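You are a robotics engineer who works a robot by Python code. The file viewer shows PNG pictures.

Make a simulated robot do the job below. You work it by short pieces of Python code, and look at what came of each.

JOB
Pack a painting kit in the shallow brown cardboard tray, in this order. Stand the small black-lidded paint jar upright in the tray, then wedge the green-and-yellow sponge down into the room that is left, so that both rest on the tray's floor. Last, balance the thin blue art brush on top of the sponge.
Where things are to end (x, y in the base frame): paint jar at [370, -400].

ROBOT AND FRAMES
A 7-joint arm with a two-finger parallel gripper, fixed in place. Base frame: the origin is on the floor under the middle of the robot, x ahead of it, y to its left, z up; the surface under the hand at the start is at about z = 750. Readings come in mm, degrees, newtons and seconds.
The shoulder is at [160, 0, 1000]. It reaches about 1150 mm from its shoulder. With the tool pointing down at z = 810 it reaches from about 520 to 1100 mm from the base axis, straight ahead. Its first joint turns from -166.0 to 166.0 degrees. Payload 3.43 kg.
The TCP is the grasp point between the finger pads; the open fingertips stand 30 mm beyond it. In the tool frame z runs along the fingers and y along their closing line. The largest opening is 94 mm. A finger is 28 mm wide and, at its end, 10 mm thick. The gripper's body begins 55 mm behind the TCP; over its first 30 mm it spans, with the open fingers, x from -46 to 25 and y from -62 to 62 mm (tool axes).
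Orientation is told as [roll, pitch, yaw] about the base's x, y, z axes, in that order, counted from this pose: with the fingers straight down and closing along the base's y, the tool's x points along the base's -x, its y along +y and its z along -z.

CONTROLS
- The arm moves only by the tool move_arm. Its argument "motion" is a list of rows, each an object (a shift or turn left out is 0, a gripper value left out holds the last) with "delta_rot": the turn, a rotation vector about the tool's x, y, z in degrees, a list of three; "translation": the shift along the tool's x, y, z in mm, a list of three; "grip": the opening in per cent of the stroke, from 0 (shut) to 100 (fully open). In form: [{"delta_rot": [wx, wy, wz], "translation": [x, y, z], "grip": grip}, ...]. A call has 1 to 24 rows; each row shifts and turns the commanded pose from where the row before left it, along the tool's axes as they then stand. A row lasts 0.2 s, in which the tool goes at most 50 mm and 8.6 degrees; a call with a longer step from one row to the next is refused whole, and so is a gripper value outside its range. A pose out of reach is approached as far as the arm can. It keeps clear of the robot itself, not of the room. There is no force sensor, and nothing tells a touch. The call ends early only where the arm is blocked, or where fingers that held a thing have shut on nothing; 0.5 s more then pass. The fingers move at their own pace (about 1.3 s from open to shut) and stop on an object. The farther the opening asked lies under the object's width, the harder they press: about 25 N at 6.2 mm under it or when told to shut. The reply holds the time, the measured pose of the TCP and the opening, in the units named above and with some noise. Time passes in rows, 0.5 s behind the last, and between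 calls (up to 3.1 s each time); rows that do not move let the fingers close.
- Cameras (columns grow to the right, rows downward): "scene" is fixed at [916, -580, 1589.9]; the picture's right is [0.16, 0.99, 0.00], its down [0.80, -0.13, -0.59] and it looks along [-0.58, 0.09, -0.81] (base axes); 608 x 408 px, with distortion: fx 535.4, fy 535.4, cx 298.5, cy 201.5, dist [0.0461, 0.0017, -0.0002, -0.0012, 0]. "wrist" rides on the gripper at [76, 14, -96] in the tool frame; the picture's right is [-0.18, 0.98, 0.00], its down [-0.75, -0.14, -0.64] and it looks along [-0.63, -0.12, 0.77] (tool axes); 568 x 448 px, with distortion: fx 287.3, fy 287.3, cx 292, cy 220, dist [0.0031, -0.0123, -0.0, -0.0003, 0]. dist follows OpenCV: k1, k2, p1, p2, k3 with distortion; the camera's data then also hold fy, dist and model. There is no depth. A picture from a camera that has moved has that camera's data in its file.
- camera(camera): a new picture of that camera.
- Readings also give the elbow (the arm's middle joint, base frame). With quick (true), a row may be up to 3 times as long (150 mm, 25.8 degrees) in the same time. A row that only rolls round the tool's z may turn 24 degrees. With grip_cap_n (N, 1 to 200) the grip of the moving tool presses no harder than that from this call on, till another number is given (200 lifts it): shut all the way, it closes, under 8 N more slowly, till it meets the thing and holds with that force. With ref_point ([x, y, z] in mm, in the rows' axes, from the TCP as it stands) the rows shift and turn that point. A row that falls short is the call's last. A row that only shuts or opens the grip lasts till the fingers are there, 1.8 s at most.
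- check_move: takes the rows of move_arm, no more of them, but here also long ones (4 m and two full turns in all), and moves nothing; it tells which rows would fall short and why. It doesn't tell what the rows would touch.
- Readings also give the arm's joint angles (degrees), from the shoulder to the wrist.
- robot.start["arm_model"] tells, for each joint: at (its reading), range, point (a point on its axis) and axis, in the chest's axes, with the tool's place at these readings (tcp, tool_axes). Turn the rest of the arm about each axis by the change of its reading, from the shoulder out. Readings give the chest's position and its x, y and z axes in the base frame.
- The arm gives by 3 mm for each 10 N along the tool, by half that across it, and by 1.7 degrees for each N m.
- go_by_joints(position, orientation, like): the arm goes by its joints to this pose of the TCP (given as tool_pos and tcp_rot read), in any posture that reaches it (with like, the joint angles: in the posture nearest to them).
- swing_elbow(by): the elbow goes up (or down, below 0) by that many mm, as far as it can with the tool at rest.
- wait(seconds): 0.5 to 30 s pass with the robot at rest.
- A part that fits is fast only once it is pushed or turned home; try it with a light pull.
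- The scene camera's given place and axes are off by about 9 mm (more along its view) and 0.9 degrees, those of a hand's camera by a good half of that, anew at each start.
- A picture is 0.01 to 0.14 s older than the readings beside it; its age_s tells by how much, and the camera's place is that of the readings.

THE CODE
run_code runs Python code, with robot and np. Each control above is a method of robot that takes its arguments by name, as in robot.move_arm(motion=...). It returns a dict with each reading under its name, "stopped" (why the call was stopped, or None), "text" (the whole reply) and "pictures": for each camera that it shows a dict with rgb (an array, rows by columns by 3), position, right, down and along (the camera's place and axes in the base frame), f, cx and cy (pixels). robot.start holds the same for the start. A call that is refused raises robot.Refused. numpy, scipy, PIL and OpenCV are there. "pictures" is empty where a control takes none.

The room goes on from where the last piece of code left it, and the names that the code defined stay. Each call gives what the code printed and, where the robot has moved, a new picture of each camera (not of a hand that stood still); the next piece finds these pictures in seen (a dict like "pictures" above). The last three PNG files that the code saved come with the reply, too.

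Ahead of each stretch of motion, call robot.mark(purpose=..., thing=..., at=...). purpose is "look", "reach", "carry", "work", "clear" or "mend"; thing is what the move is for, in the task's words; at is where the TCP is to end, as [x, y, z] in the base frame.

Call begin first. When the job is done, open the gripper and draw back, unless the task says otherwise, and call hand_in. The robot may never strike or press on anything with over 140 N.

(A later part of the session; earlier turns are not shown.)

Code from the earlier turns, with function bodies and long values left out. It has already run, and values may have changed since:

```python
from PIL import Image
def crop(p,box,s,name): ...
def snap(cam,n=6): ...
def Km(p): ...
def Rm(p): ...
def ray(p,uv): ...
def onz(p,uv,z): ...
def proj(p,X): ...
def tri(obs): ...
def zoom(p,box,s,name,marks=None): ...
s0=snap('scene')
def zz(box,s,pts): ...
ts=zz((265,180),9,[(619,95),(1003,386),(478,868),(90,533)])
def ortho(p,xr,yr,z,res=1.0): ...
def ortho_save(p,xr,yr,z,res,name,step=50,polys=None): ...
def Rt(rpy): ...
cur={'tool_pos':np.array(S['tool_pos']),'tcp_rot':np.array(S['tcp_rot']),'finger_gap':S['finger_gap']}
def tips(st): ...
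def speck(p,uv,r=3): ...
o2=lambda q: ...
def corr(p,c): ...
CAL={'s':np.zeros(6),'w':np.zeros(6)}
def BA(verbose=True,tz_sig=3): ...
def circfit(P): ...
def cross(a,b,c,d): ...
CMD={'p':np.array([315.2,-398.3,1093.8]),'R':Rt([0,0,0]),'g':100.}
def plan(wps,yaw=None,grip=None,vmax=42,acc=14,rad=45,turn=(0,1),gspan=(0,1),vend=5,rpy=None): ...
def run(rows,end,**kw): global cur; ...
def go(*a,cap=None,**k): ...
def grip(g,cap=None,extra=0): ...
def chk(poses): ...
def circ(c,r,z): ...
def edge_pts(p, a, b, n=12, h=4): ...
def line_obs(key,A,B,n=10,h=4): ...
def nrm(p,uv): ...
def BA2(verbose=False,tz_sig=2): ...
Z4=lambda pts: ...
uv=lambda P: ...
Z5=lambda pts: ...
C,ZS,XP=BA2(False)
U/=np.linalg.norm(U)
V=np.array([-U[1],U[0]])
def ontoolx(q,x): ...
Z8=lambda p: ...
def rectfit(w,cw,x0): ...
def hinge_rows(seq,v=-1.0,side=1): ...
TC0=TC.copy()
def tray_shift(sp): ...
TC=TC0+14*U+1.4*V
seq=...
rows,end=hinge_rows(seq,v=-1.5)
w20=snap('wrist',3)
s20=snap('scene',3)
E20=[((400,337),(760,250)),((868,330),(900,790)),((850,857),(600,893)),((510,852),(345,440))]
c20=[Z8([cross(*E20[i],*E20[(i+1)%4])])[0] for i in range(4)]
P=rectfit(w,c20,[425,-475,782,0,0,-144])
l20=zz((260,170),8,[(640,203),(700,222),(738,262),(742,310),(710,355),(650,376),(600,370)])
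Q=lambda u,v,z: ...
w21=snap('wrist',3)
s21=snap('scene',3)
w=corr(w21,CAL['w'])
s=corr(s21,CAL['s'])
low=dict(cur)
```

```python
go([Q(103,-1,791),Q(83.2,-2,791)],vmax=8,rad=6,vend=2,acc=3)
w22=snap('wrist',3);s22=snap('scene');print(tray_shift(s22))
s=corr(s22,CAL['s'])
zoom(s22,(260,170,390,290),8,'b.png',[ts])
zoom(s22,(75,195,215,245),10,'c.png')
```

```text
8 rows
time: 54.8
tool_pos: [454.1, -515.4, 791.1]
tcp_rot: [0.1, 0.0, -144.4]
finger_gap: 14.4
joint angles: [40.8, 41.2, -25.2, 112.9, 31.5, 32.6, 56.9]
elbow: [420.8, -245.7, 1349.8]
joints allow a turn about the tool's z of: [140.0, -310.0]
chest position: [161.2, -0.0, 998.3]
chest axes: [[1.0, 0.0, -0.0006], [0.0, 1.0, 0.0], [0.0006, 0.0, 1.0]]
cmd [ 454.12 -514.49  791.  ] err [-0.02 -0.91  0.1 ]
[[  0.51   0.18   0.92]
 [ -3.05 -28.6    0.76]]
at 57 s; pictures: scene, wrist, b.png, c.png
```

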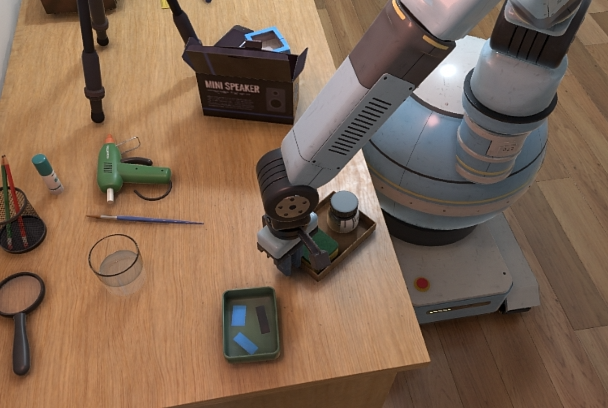

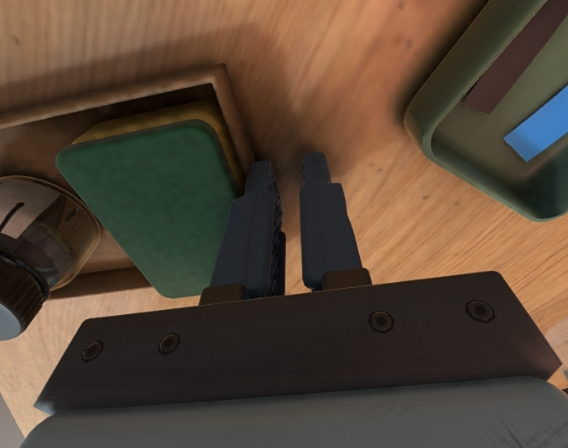

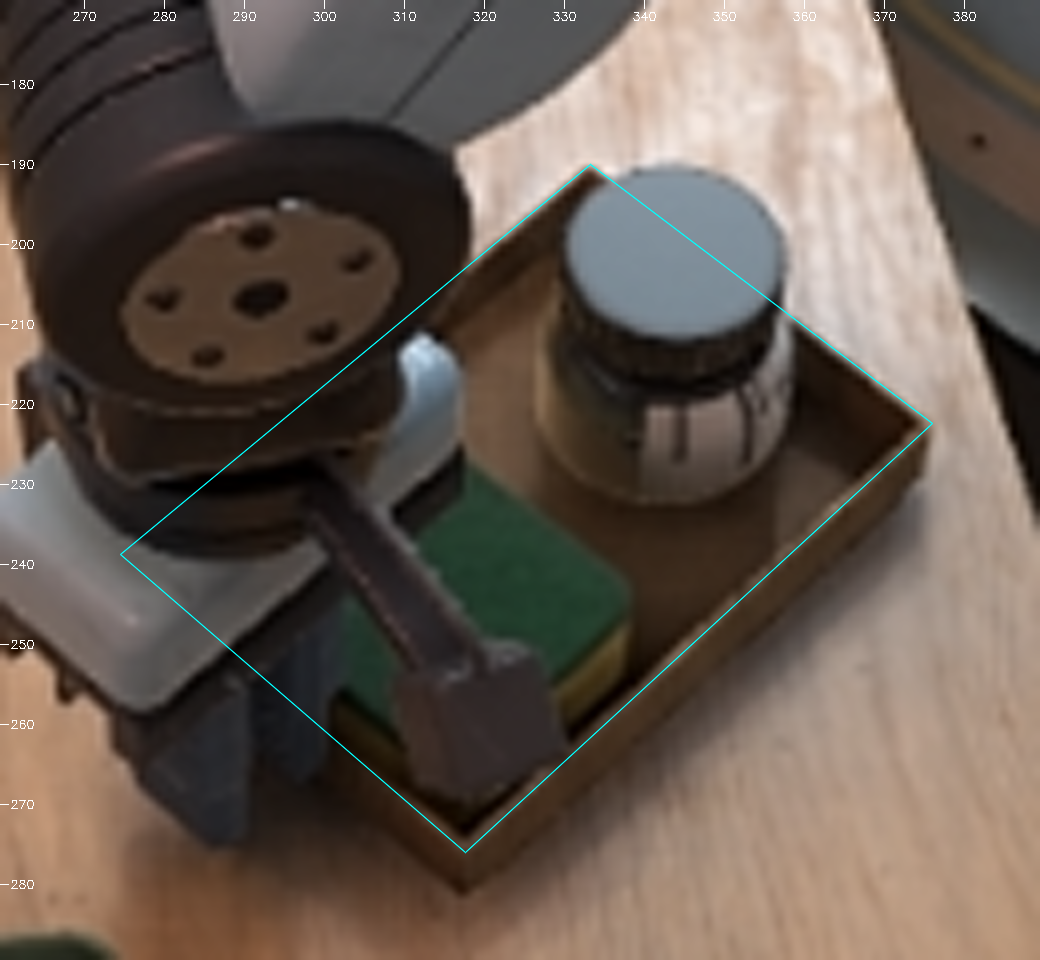

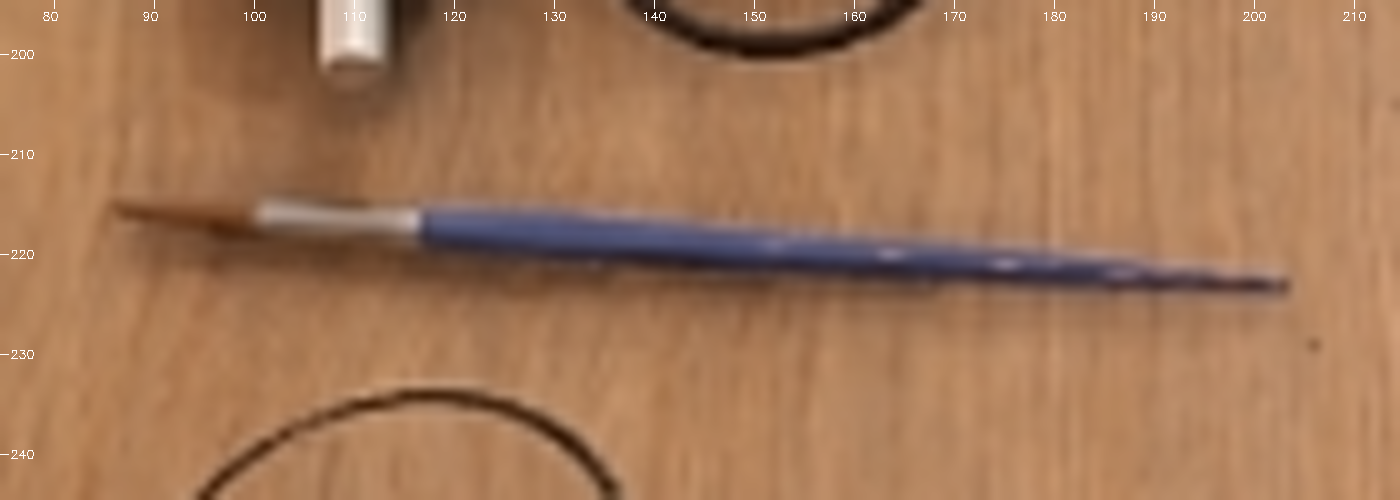

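```python
TC=TC0+.5*U+.2*V
B=np.array([onz(s,q,z) for q,z in zip(zz((75,195),10,[(108,206),(256,216),(420,227),(560,237),(800,254),(1290,287)]),(755.5,755,754.6,754.3,753.8,752))])
bd=(B[-1]-B[0])[:2];bd/=np.linalg.norm(bd);yb=np.degrees(np.arctan2(bd[1],bd[0]))-180;bg=B[0,:2]+bd*102;print(B,bg,yb)
robot.mark(purpose='reach',thing='art brush',at=[float(bg[0]),float(bg[1]),782])
p=CMD['p']
go([p+np.r_[U*4,6],p+np.r_[U*5,68],(bg[0],bg[1],859),(bg[0],bg[1],806)],yaw=yb,grip=32,rad=32,turn=(.2,.85),gspan=(.2,.6))
w23=snap('wrist');s23=snap('scene');st23=cur;print(tray_shift(s23))
w=corr(w23,CAL['w']);s=corr(s23,CAL['s'])
zoom(w,(100,0,470,330),3.5,'a.png',[[q] for q in proj(w,B)])
zoom(s,(260,170,390,290),8,'b.png')
```

```text
[[ 275.23 -879.44  755.5 ]
 [ 282.   -852.    755.  ]
 [ 289.6  -821.5   754.6 ]
 [ 296.26 -795.43  754.3 ]
 [ 307.66 -750.7   753.8 ]
 [ 329.96 -659.43  752.  ]] [ 299.85 -780.46] -103.96874346198815
13 rows
time: 59.8
tool_pos: [299.8, -781.1, 805.7]
tcp_rot: [-0.1, -0.1, -104.0]
finger_gap: 29.4
joint angles: [69.2, 54.8, -18.5, 76.3, 19.1, 51.9, 11.8]
elbow: [302.2, -411.4, 1253.6]
joints allow a turn about the tool's z of: [180.0, -230.0]
chest position: [161.0, -0.0, 998.4]
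chest axes: [[1.0, 0.0, -0.0004], [0.0, 1.0, 0.0001], [0.0004, -0.0001, 1.0]]
cmd [ 299.85 -780.46  806.  ] err [-0.05 -0.64 -0.3 ]
[[ 0.18  0.17  0.98]
 [ 0.16 -0.16  0.94]]
at 60 s; pictures: scene, wrist, a.png, b.png
```

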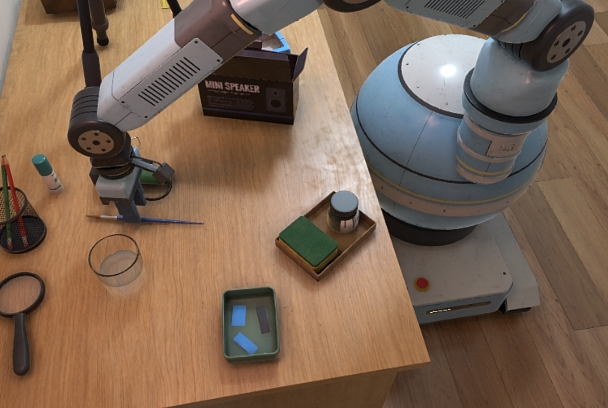

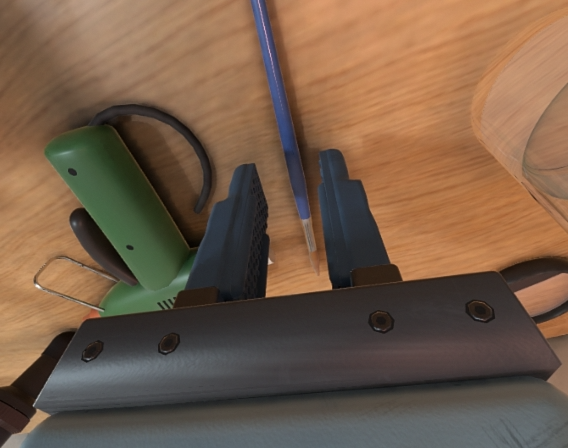

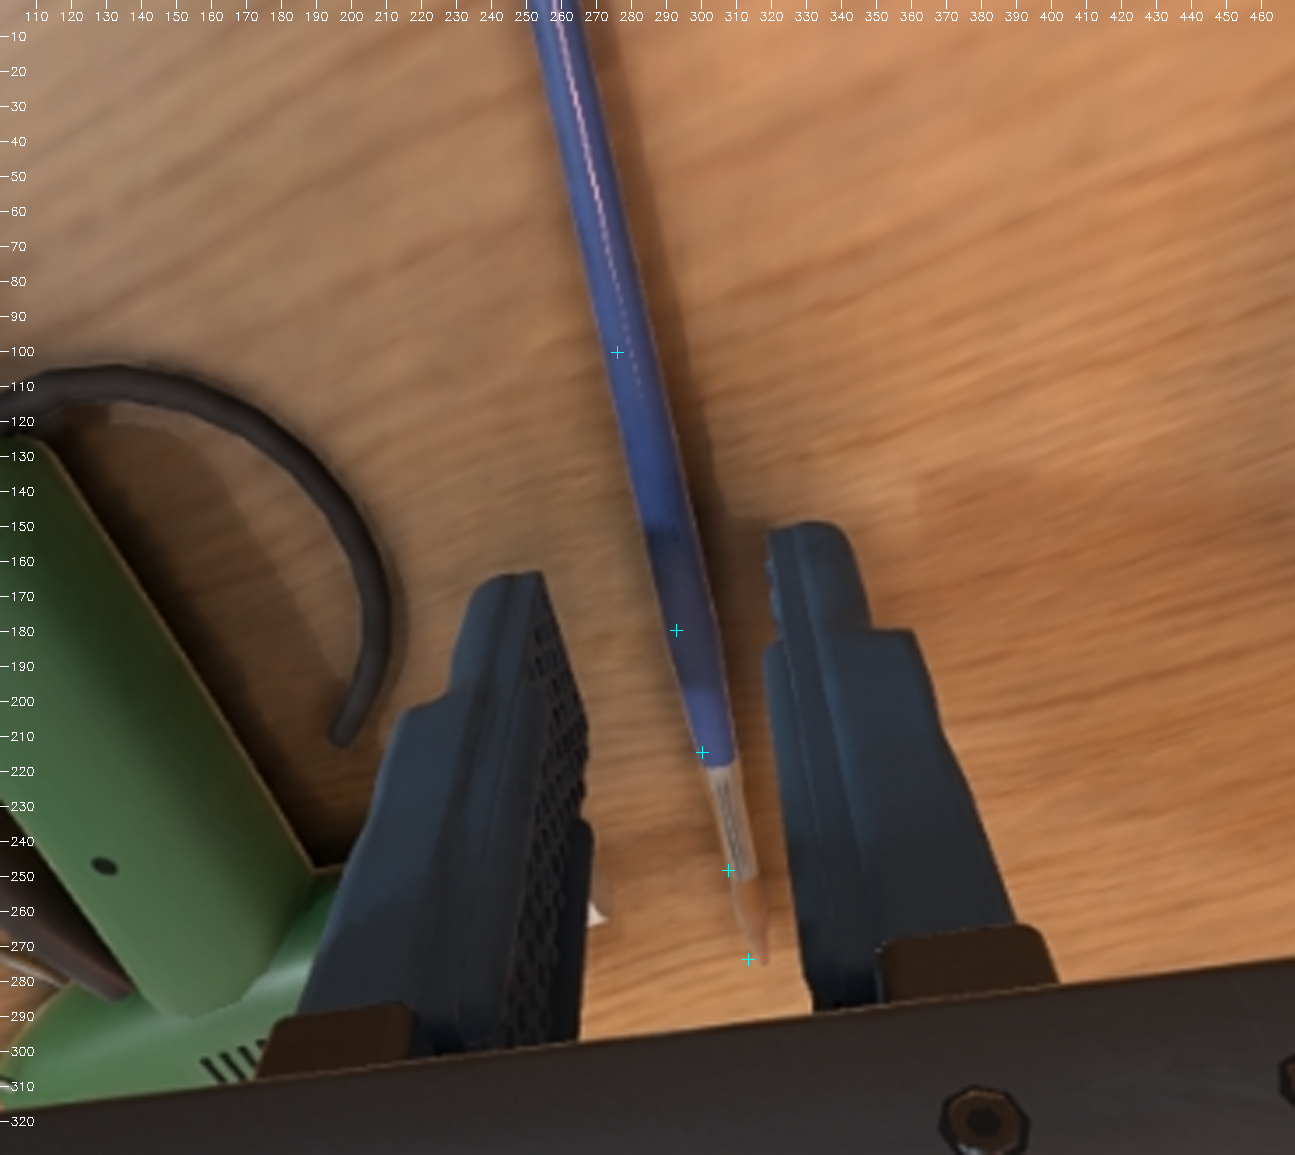

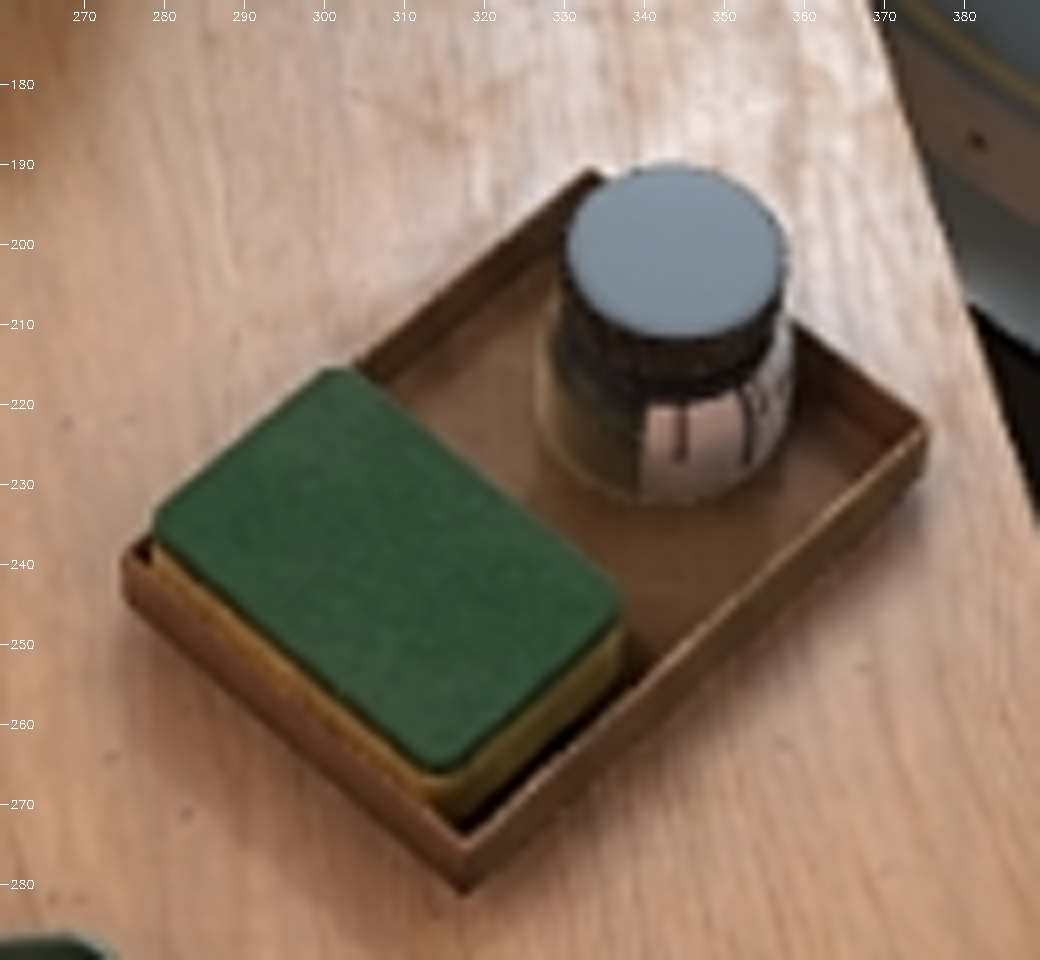

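```python
bw=Z8([(765,967),(744,880),(720,767),(672,540),(610,270),(558,20)])
bs=zz((75,195),10,[(108,206),(256,216),(420,227)])
for a,b in zip(bw,bs): print(tri([(w,a),(s,b)]))
Pb=np.array([onz(w,q,z) for q,z in zip(bw,(755.5,755,754.6,754.3,754,753.5))]);print((Pb-cur['tool_pos'])@Rt(cur['tcp_rot']),(Pb-CMD['p'])@CMD['R'])
print('dia',[np.linalg.norm(onz(w,a,754.3)-onz(w,b,754.3)) for a,b in (Z8([(642,540),(700,528)]),Z8([(665,635),(718,625)]),Z8([(582,275),(636,263)]))])
E23=[((190,483),(300,390)),((390,393),(590,565)),((600,640),(480,745)),((390,738),(180,556))]
c23=[zz((260,170),8,[cross(*E23[i],*E23[(i+1)%4])])[0] for i in range(4)]
P=np.array([onz(s,q,782.5) for q in c23]);print([uv(q) for q in P],P.mean(0),uv(P.mean(0)))
l23=zz((260,170),8,[(670,163),(600,183),(566,245),(598,310),(685,338),(755,314),(786,258),(750,190)])
print('jar',circfit([onz(s,q,817.9) for q in l23]))
ww=corr(w22,CAL['w']);zoom(ww,(30,50,290,320),4,'a.png',[proj(ww,P)])
```

```text
(array([ 279.69, -877.38,  761.01]), [array([-0.12,  0.22]), array([0.05, 0.09])])
(array([ 286.03, -850.32,  760.63]), [array([ 0.13, -0.28]), array([-0.07, -0.09])])
(array([ 293.81, -820.15,  761.3 ]), [array([ 0.39, -1.2 ]), array([-0.29, -0.31])])
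[[-104.83    3.51   50.38]
 [ -76.56    2.83   50.83]
 [ -45.75    2.71   51.18]
 [   1.83    2.59   51.39]
 [  42.09    1.84   51.62]
 [  69.51    1.94   52.08]] [[-105.55    3.47   50.5 ]
 [ -77.29    2.8    51.  ]
 [ -46.48    2.7    51.4 ]
 [   1.1     2.6    51.7 ]
 [  41.36    1.88   52.  ]
 [  68.78    1.99   52.5 ]]
dia [np.float64(9.399144705638895), np.float64(9.172247909216386), np.float64(7.408456484517662)]
[array([  8.74, -52.06]), array([12.05, 43.5 ]), array([75.63, 42.29]), array([ 74.69, -51.7 ])] [ 419.67 -472.84  782.5 ] [42.78 -4.49]
jar (array([ 369.94, -397.96]), np.float64(24.923241677143206))
at 60 s; pictures: a.png
```

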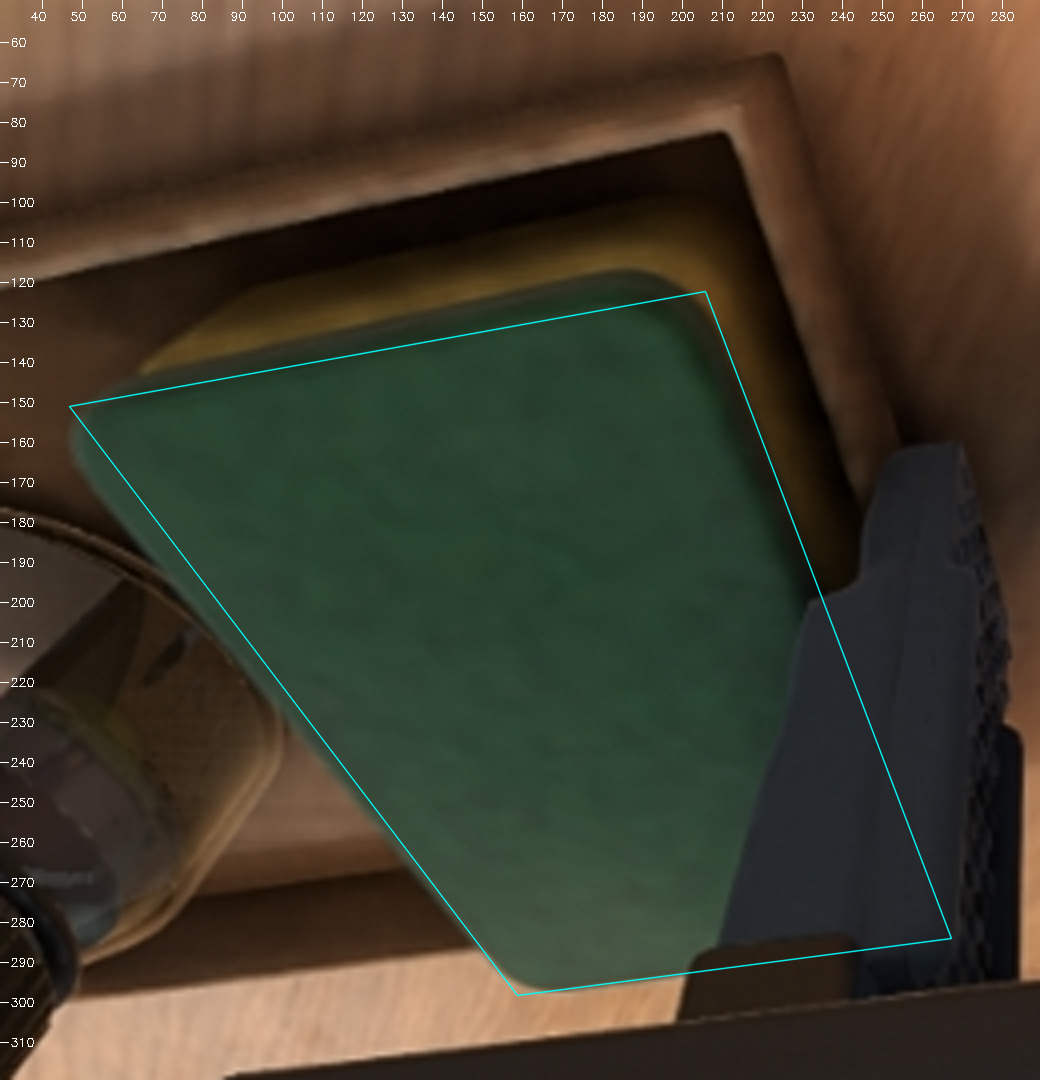

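```python
spc=P.mean(0)
g=CMD['p']+CMD['R']@[-3,2.4,0]
robot.mark(purpose='reach',thing='art brush',at=[float(g[0]),float(g[1]),781.7])
go([(g[0],g[1],796),(g[0],g[1],781.7)],vmax=10,vend=2,acc=4)
grip(0,cap=10,extra=2)
w24=snap('wrist',3);st24=cur
zoom(w24,(180,0,400,330),3.5,'a.png')
```

```text
5 rows
time: 61.1
tool_pos: [301.7, -784.3, 783.1]
tcp_rot: [-0.1, -0.1, -104.0]
finger_gap: 29.4
joint angles: [69.4, 56.9, -18.1, 75.5, 19.5, 50.6, 11.8]
elbow: [300.7, -415.5, 1237.0]
joints allow a turn about the tool's z of: [180.0, -230.0]
chest position: [161.0, -0.0, 998.4]
chest axes: [[1.0, 0.0, -0.0004], [0.0, 1.0, 0.0001], [0.0004, -0.0001, 1.0]]
cmd [ 301.46 -783.95  781.7 ] err [ 0.24 -0.35  1.4 ]
time: 63.1
tool_pos: [301.7, -784.2, 782.9]
tcp_rot: [-0.2, -0.1, -104.0]
finger_gap: 7.7
joint angles: [69.4, 56.9, -18.2, 75.4, 19.5, 50.7, 11.8]
elbow: [300.7, -415.5, 1237.0]
joints allow a turn about the tool's z of: [180.0, -230.0]
chest position: [161.0, -0.0, 998.4]
chest axes: [[1.0, 0.0, -0.0004], [0.0, 1.0, 0.0001], [0.0004, -0.0001, 1.0]]
cmd [ 301.46 -783.95  781.7 ] err [ 0.24 -0.25  1.2 ]
at 63 s; pictures: scene, wrist, a.png
```

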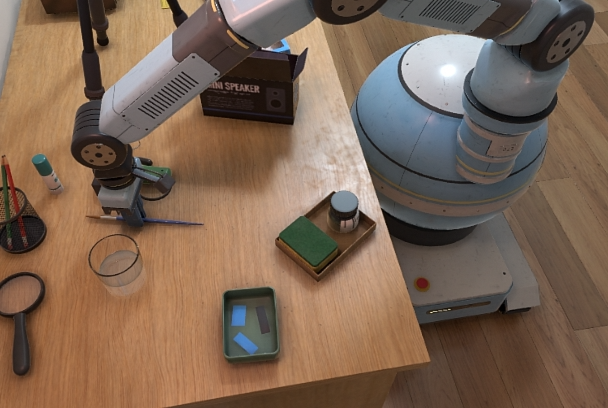

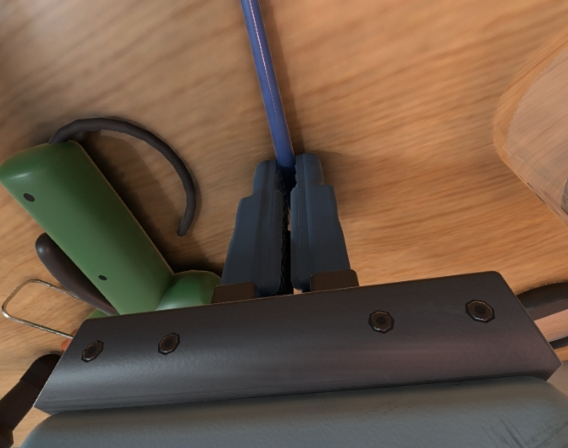

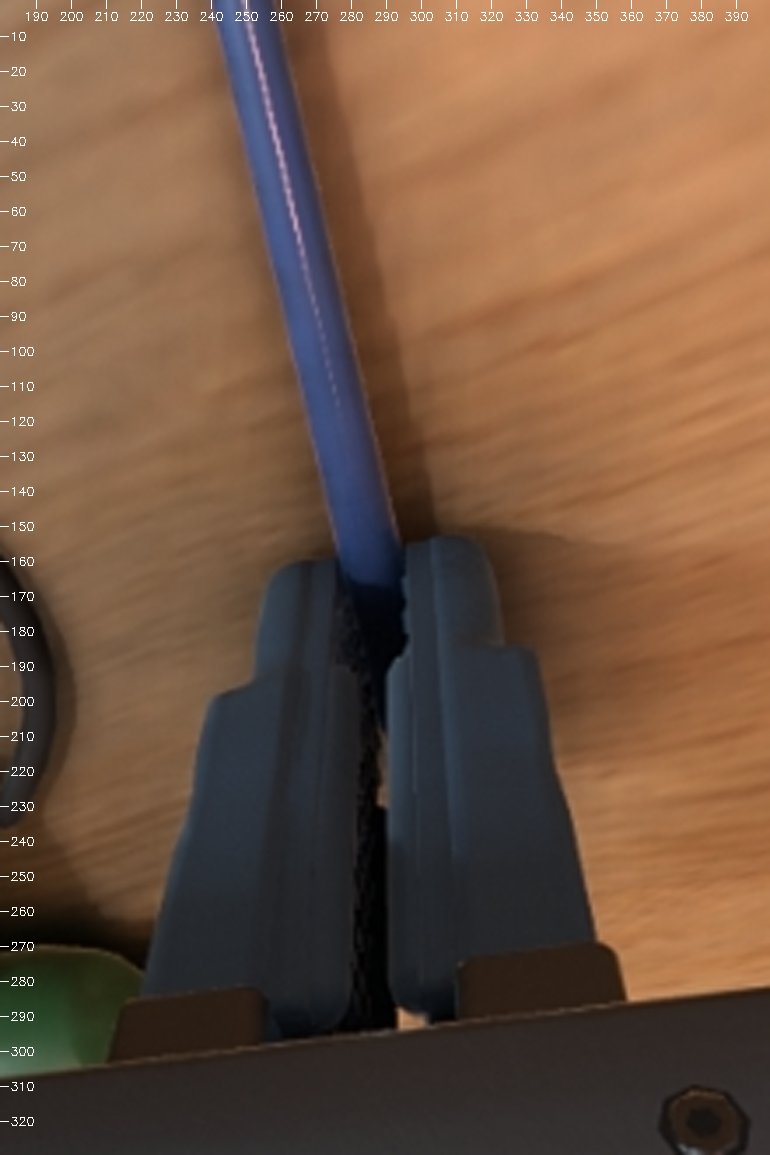

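```python
robot.mark(purpose='carry',thing='art brush',at=[float(spc[0]),float(spc[1]),815.5])
go([(g[0],g[1],860),(spc[0],spc[1],860),(spc[0],spc[1],828)],yaw=-144.8,rad=38,turn=(.2,.85),vmax=36,acc=10)
w25=snap('wrist',4);s25=snap('scene',4);st25=cur
w=corr(w25,CAL['w']);s=corr(s25,CAL['s'])
zoom(w,(100,0,470,330),3.5,'a.png',[proj(w,P)])
zoom(s,(235,160,390,300),7,'b.png')
```

```text
16 rows
time: 66.8
tool_pos: [419.9, -473.9, 827.2]
tcp_rot: [0.1, -0.2, -144.9]
finger_gap: 7.7
joint angles: [38.4, 34.2, -28.2, 121.0, 30.4, 31.6, 56.1]
elbow: [391.8, -209.0, 1390.9]
joints allow a turn about the tool's z of: [150.0, -310.0]
chest position: [161.1, 0.1, 998.3]
chest axes: [[1.0, 0.0, -0.0005], [0.0, 1.0, 0.0], [0.0005, 0.0, 1.0]]
cmd [ 419.67 -472.84  828.  ] err [ 0.23 -1.06 -0.8 ]
at 67 s; pictures: scene, wrist, a.png, b.png
```

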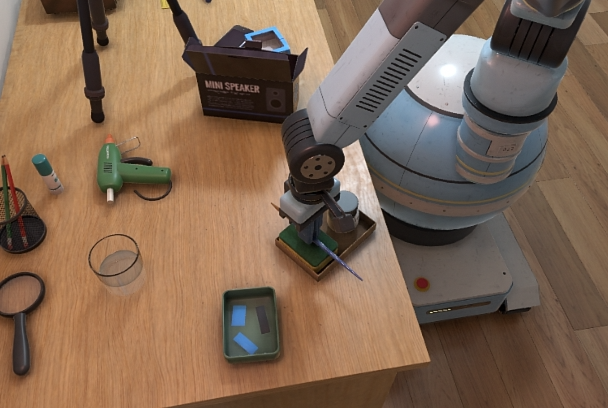

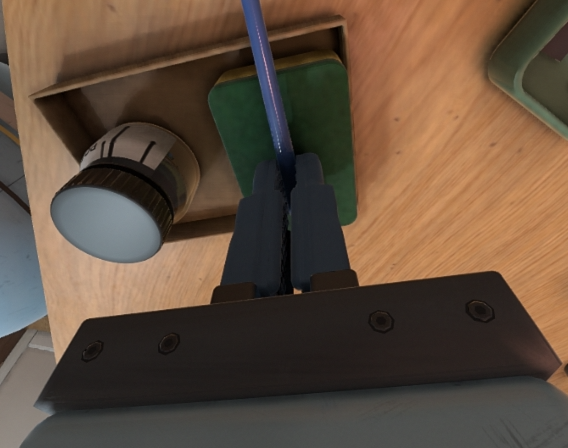

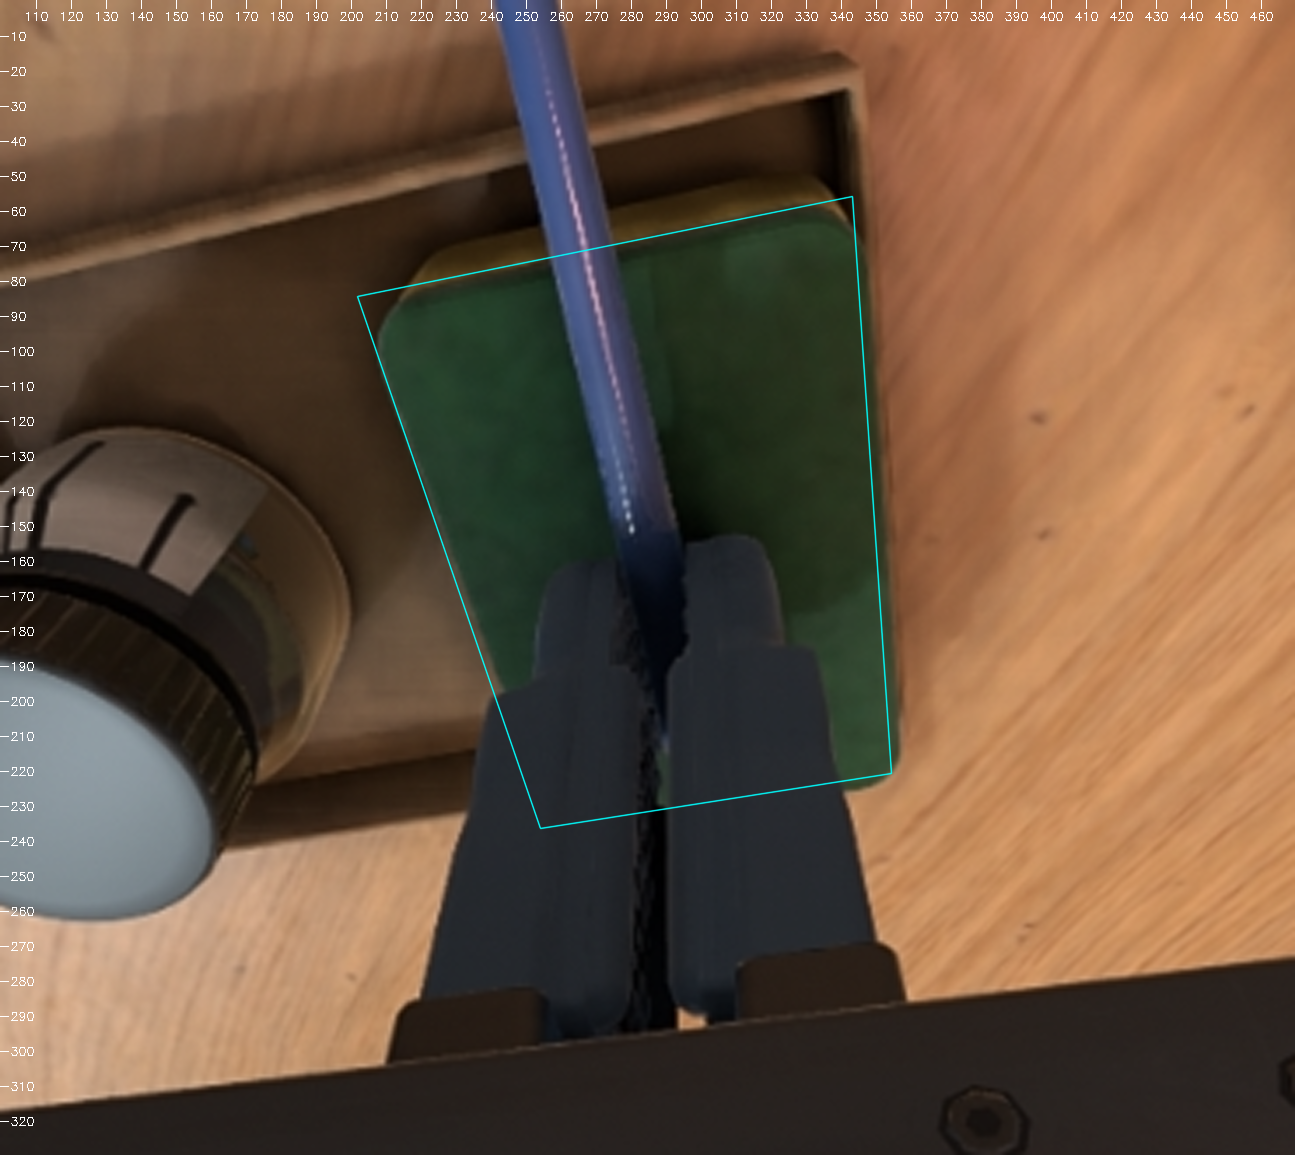

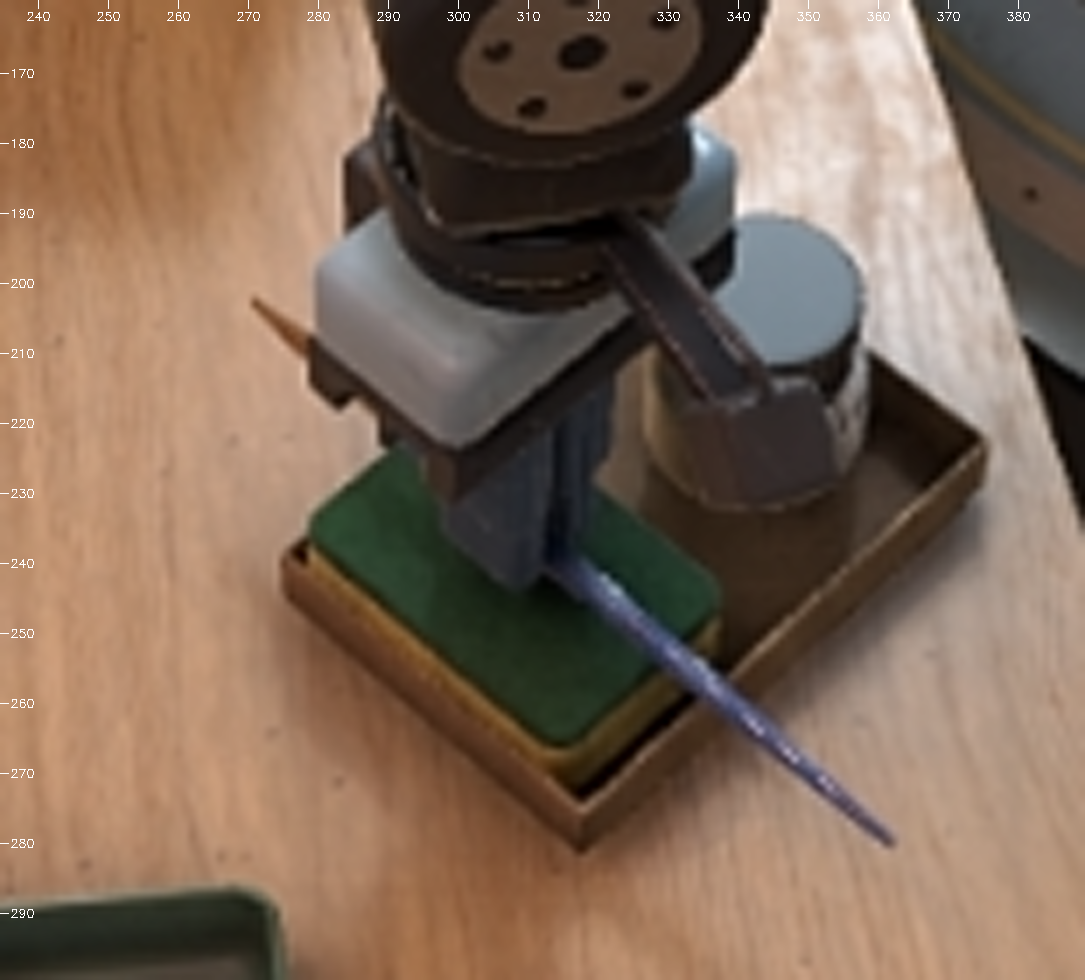

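```python
go([(spc[0],spc[1],815.3)],vmax=6,vend=1.5,acc=2)
w26=snap('wrist',2)
robot.mark(purpose='clear',thing='art brush',at=[float(spc[0]),float(spc[1]),930])
run([{'grip':13},{'grip':17},{'grip':22}],{'g':22.})
w27=snap('wrist',3);s27=snap('scene',3)
zoom(w26,(160,0,420,300),3,'c.png')
zoom(w27,(160,0,420,300),3,'a.png')
zoom(s27,(235,160,390,300),7,'b.png')
```

```text
4 rows
time: 68.4
tool_pos: [419.2, -474.2, 815.8]
tcp_rot: [0.1, -0.1, -144.9]
finger_gap: 7.7
joint angles: [39.3, 35.3, -27.1, 121.0, 31.4, 30.4, 55.1]
elbow: [395.1, -214.2, 1384.7]
joints allow a turn about the tool's z of: [150.0, -310.0]
chest position: [161.1, 0.1, 998.4]
chest axes: [[1.0, 0.0, -0.0005], [0.0, 1.0, 0.0], [0.0005, 0.0, 1.0]]
cmd [ 419.67 -472.84  815.3 ] err [-0.47 -1.36  0.5 ]
time: 70.1
tool_pos: [419.5, -473.6, 815.8]
tcp_rot: [0.0, -0.2, -144.8]
finger_gap: 20.1
joint angles: [39.1, 35.4, -27.2, 121.0, 31.3, 30.5, 55.3]
elbow: [395.1, -214.2, 1384.7]
joints allow a turn about the tool's z of: [150.0, -310.0]
chest position: [161.1, 0.1, 998.4]
chest axes: [[1.0, 0.0, -0.0005], [0.0, 1.0, 0.0], [0.0005, 0.0, 1.0]]
cmd [ 419.67 -472.84  815.3 ] err [-0.17 -0.76  0.5 ]
at 70 s; pictures: scene, wrist, c.png, a.png, b.png
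```

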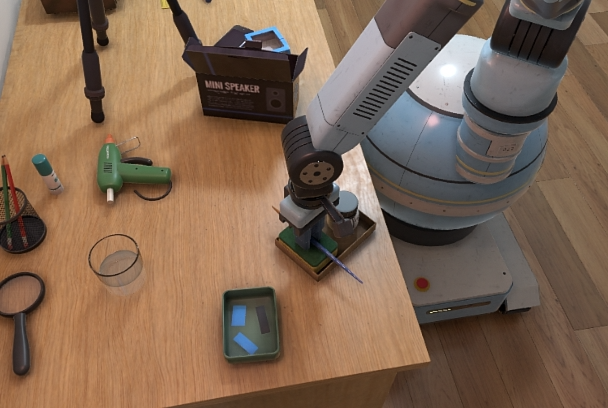

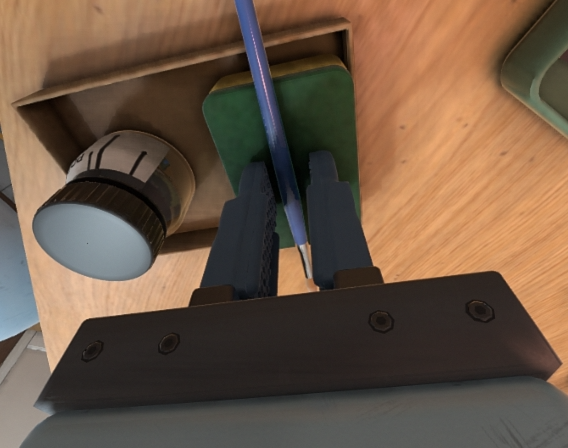

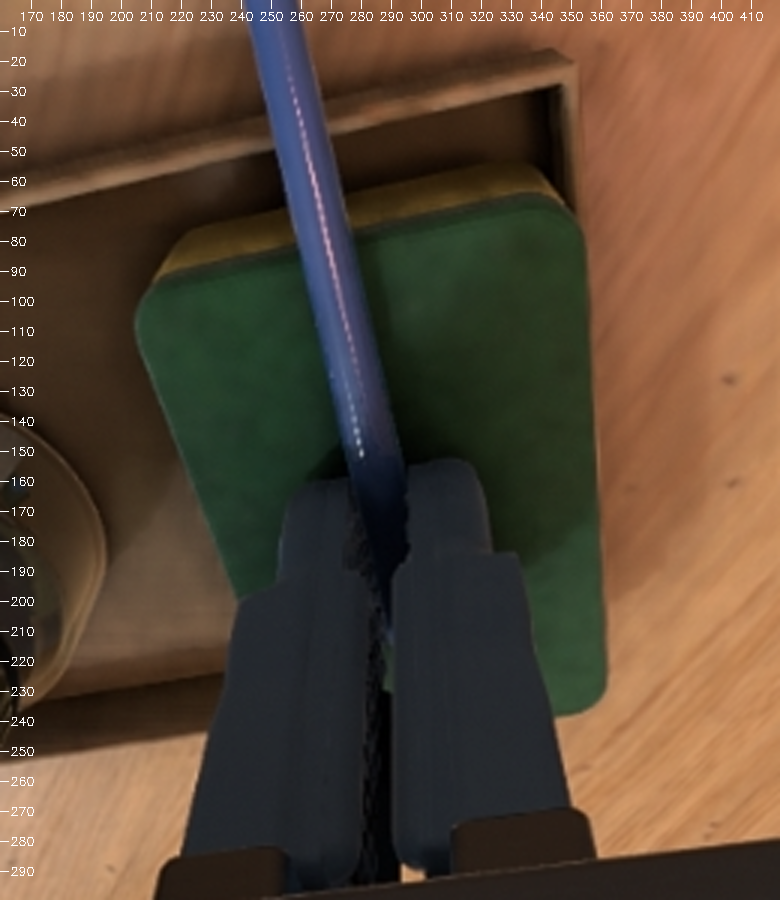

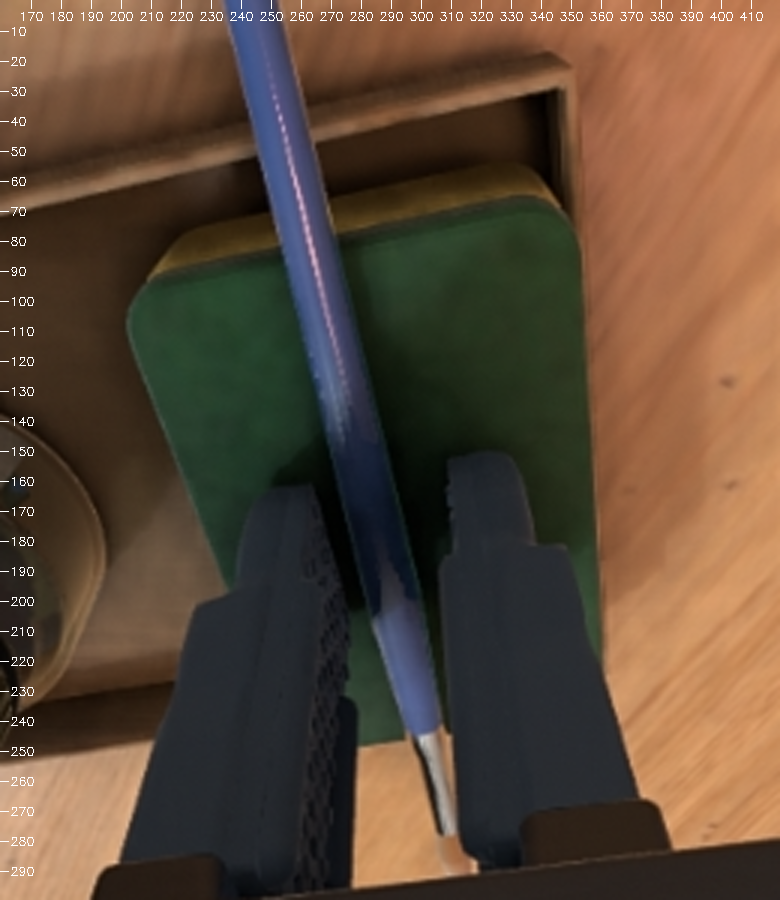

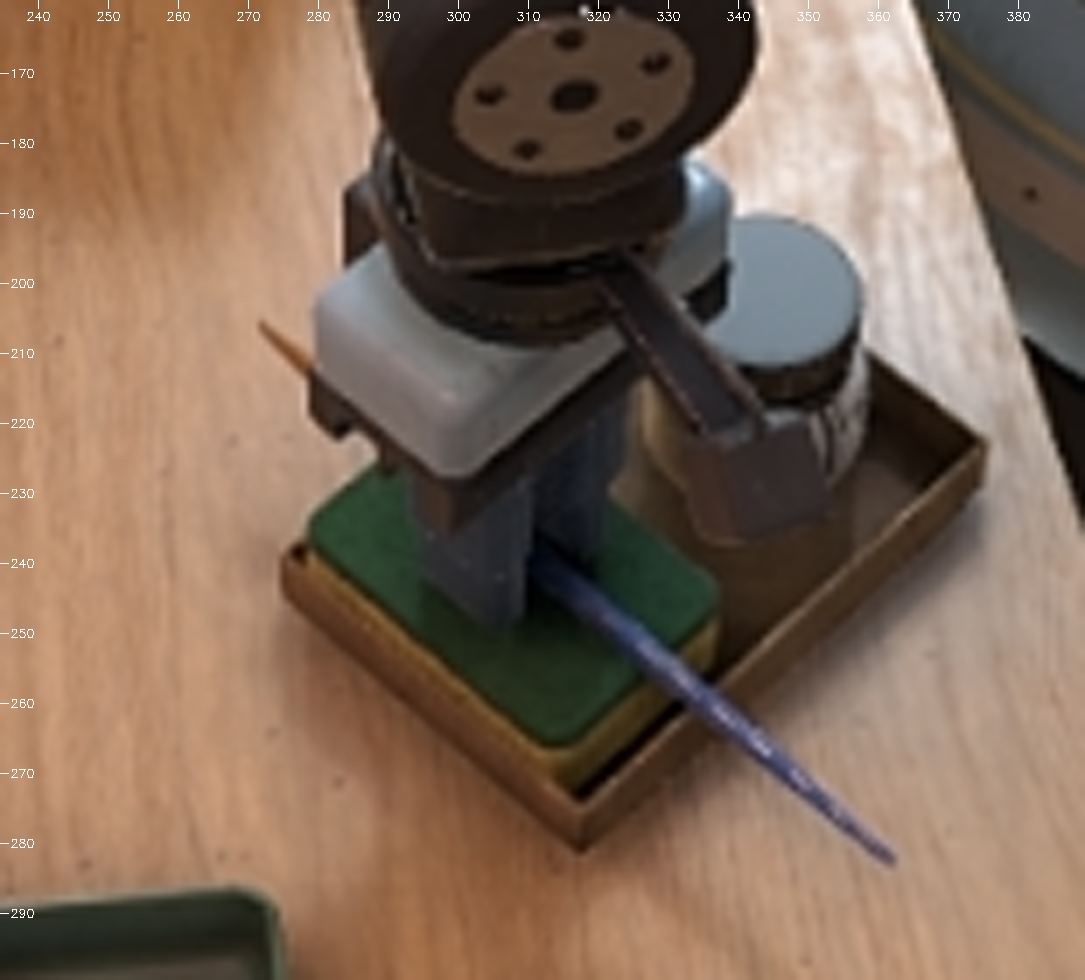

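```python
go([(spc[0],spc[1],827)],vmax=6,vend=3,acc=2)
w28=snap('wrist',3);s28=snap('scene',3)
w=corr(w28,CAL['w'])
zoom(w,(160,0,420,300),3,'a.png',[proj(w,P)])
zoom(s28,(235,160,390,300),7,'b.png')
```

```text
3 rows
time: 71.0
tool_pos: [420.1, -472.3, 827.1]
tcp_rot: [0.1, -0.2, -144.9]
finger_gap: 20.6
joint angles: [38.3, 34.4, -28.2, 120.9, 30.5, 31.6, 56.0]
elbow: [390.2, -208.7, 1391.1]
joints allow a turn about the tool's z of: [150.0, -310.0]
chest position: [161.2, 0.1, 998.3]
chest axes: [[1.0, 0.0, -0.0006], [0.0, 1.0, 0.0], [0.0006, 0.0, 1.0]]
cmd [ 419.67 -472.84  827.  ] err [0.43 0.54 0.1 ]
at 71 s; pictures: scene, wrist, a.png, b.png
```

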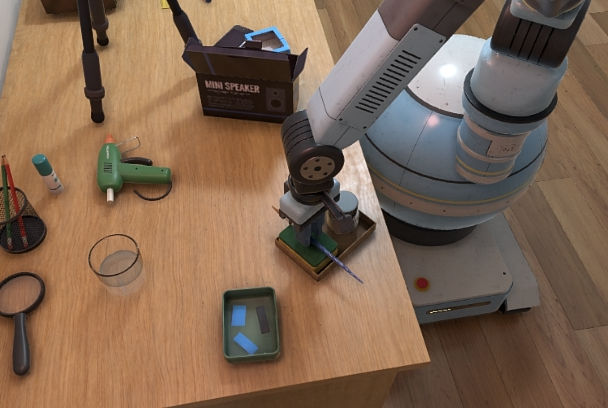

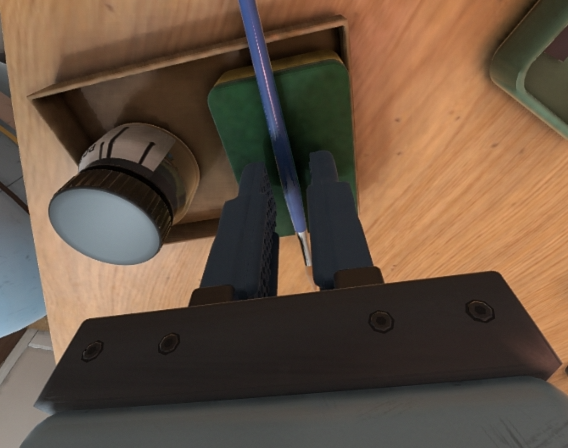

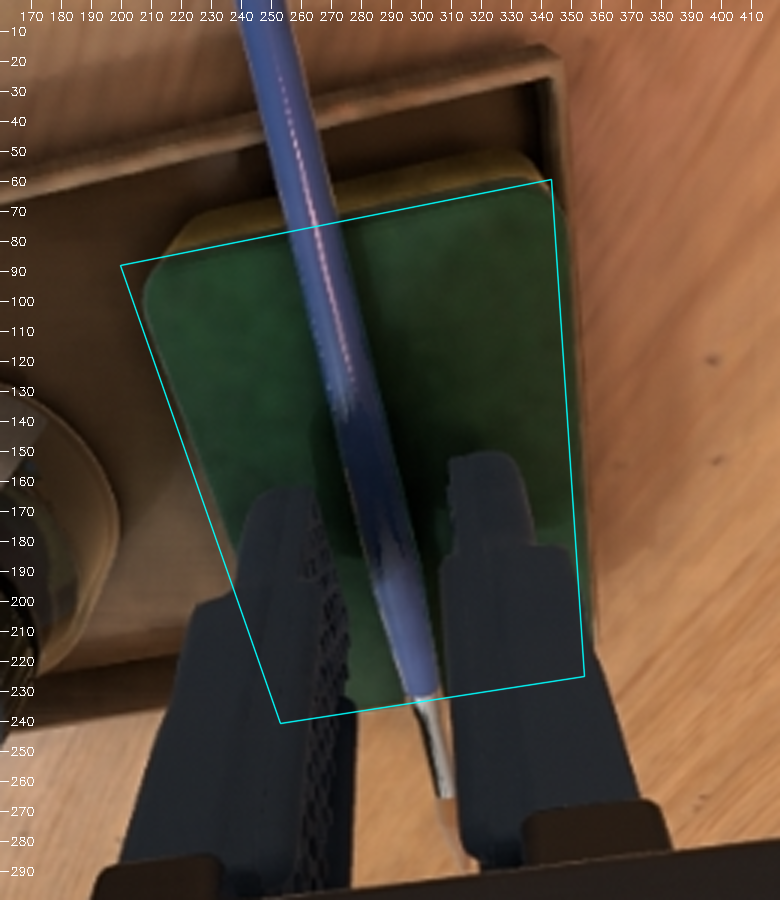

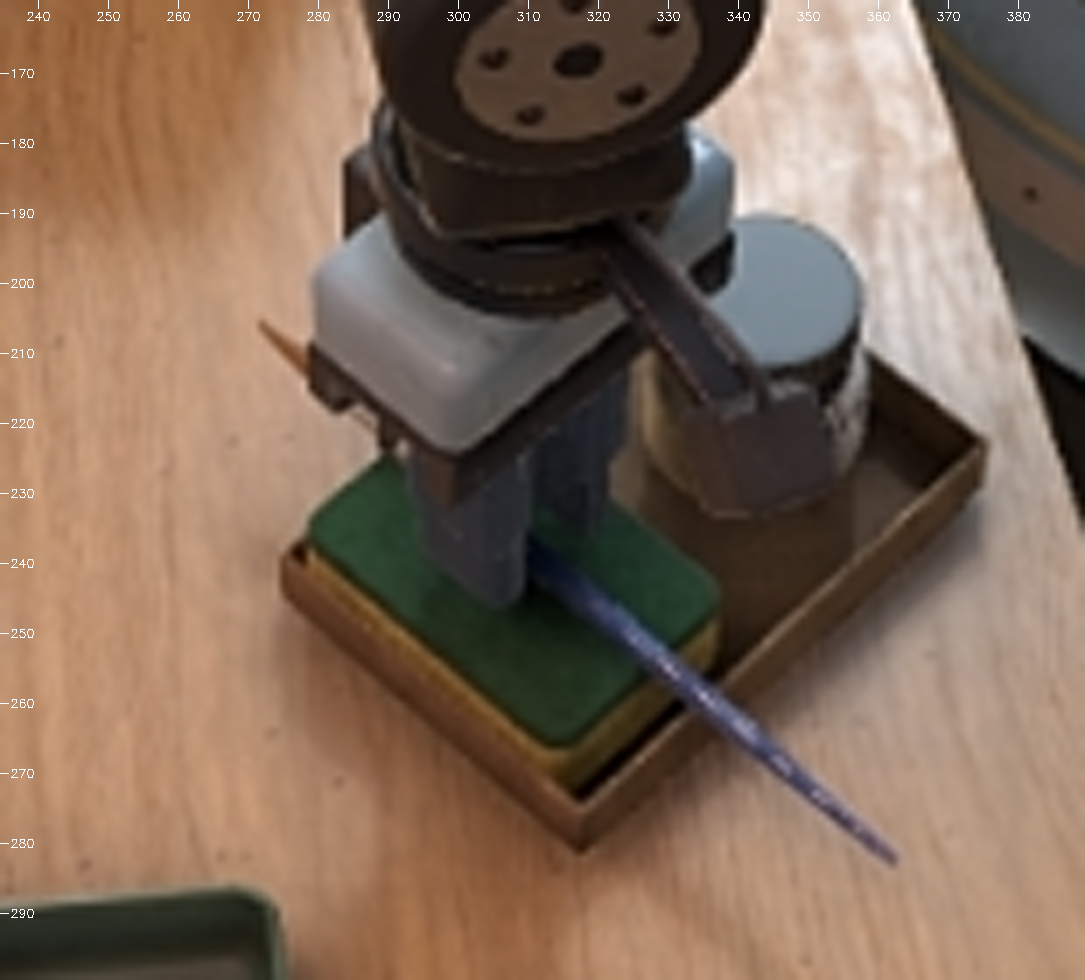

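```python
robot.mark(purpose='clear',thing='art brush',at=[float(spc[0]),float(spc[1]),960])
go([(spc[0],spc[1],960)],grip=100,gspan=(.25,.95),vmax=30,cap=200)
w29=snap('wrist');s29=snap('scene')
zoom(w29,(140,0,400,240),4.5,'a.png')
zoom(s29,(235,160,390,300),7,'b.png')
Image.fromarray(np.clip(np.abs(s29['rgb'].astype(int)-s0['rgb'])*3,0,255).astype(np.uint8)).resize((1216,816)).save('c.png')
```

```text
7 rows
time: 72.9
tool_pos: [420.4, -473.3, 960.0]
tcp_rot: [0.0, 0.3, -144.8]
finger_gap: 93.4
joint angles: [30.3, 23.0, -37.7, 117.3, 19.9, 46.0, 65.0]
elbow: [342.9, -135.0, 1443.6]
joints allow a turn about the tool's z of: [150.0, -310.0]
chest position: [161.1, 0.1, 998.3]
chest axes: [[1.0, 0.0, -0.0005], [0.0, 1.0, 0.0], [0.0005, 0.0, 1.0]]
cmd [ 419.67 -472.84  960.  ] err [ 0.73 -0.46  0.  ]
at 73 s; pictures: scene, wrist, a.png, b.png, c.png
```

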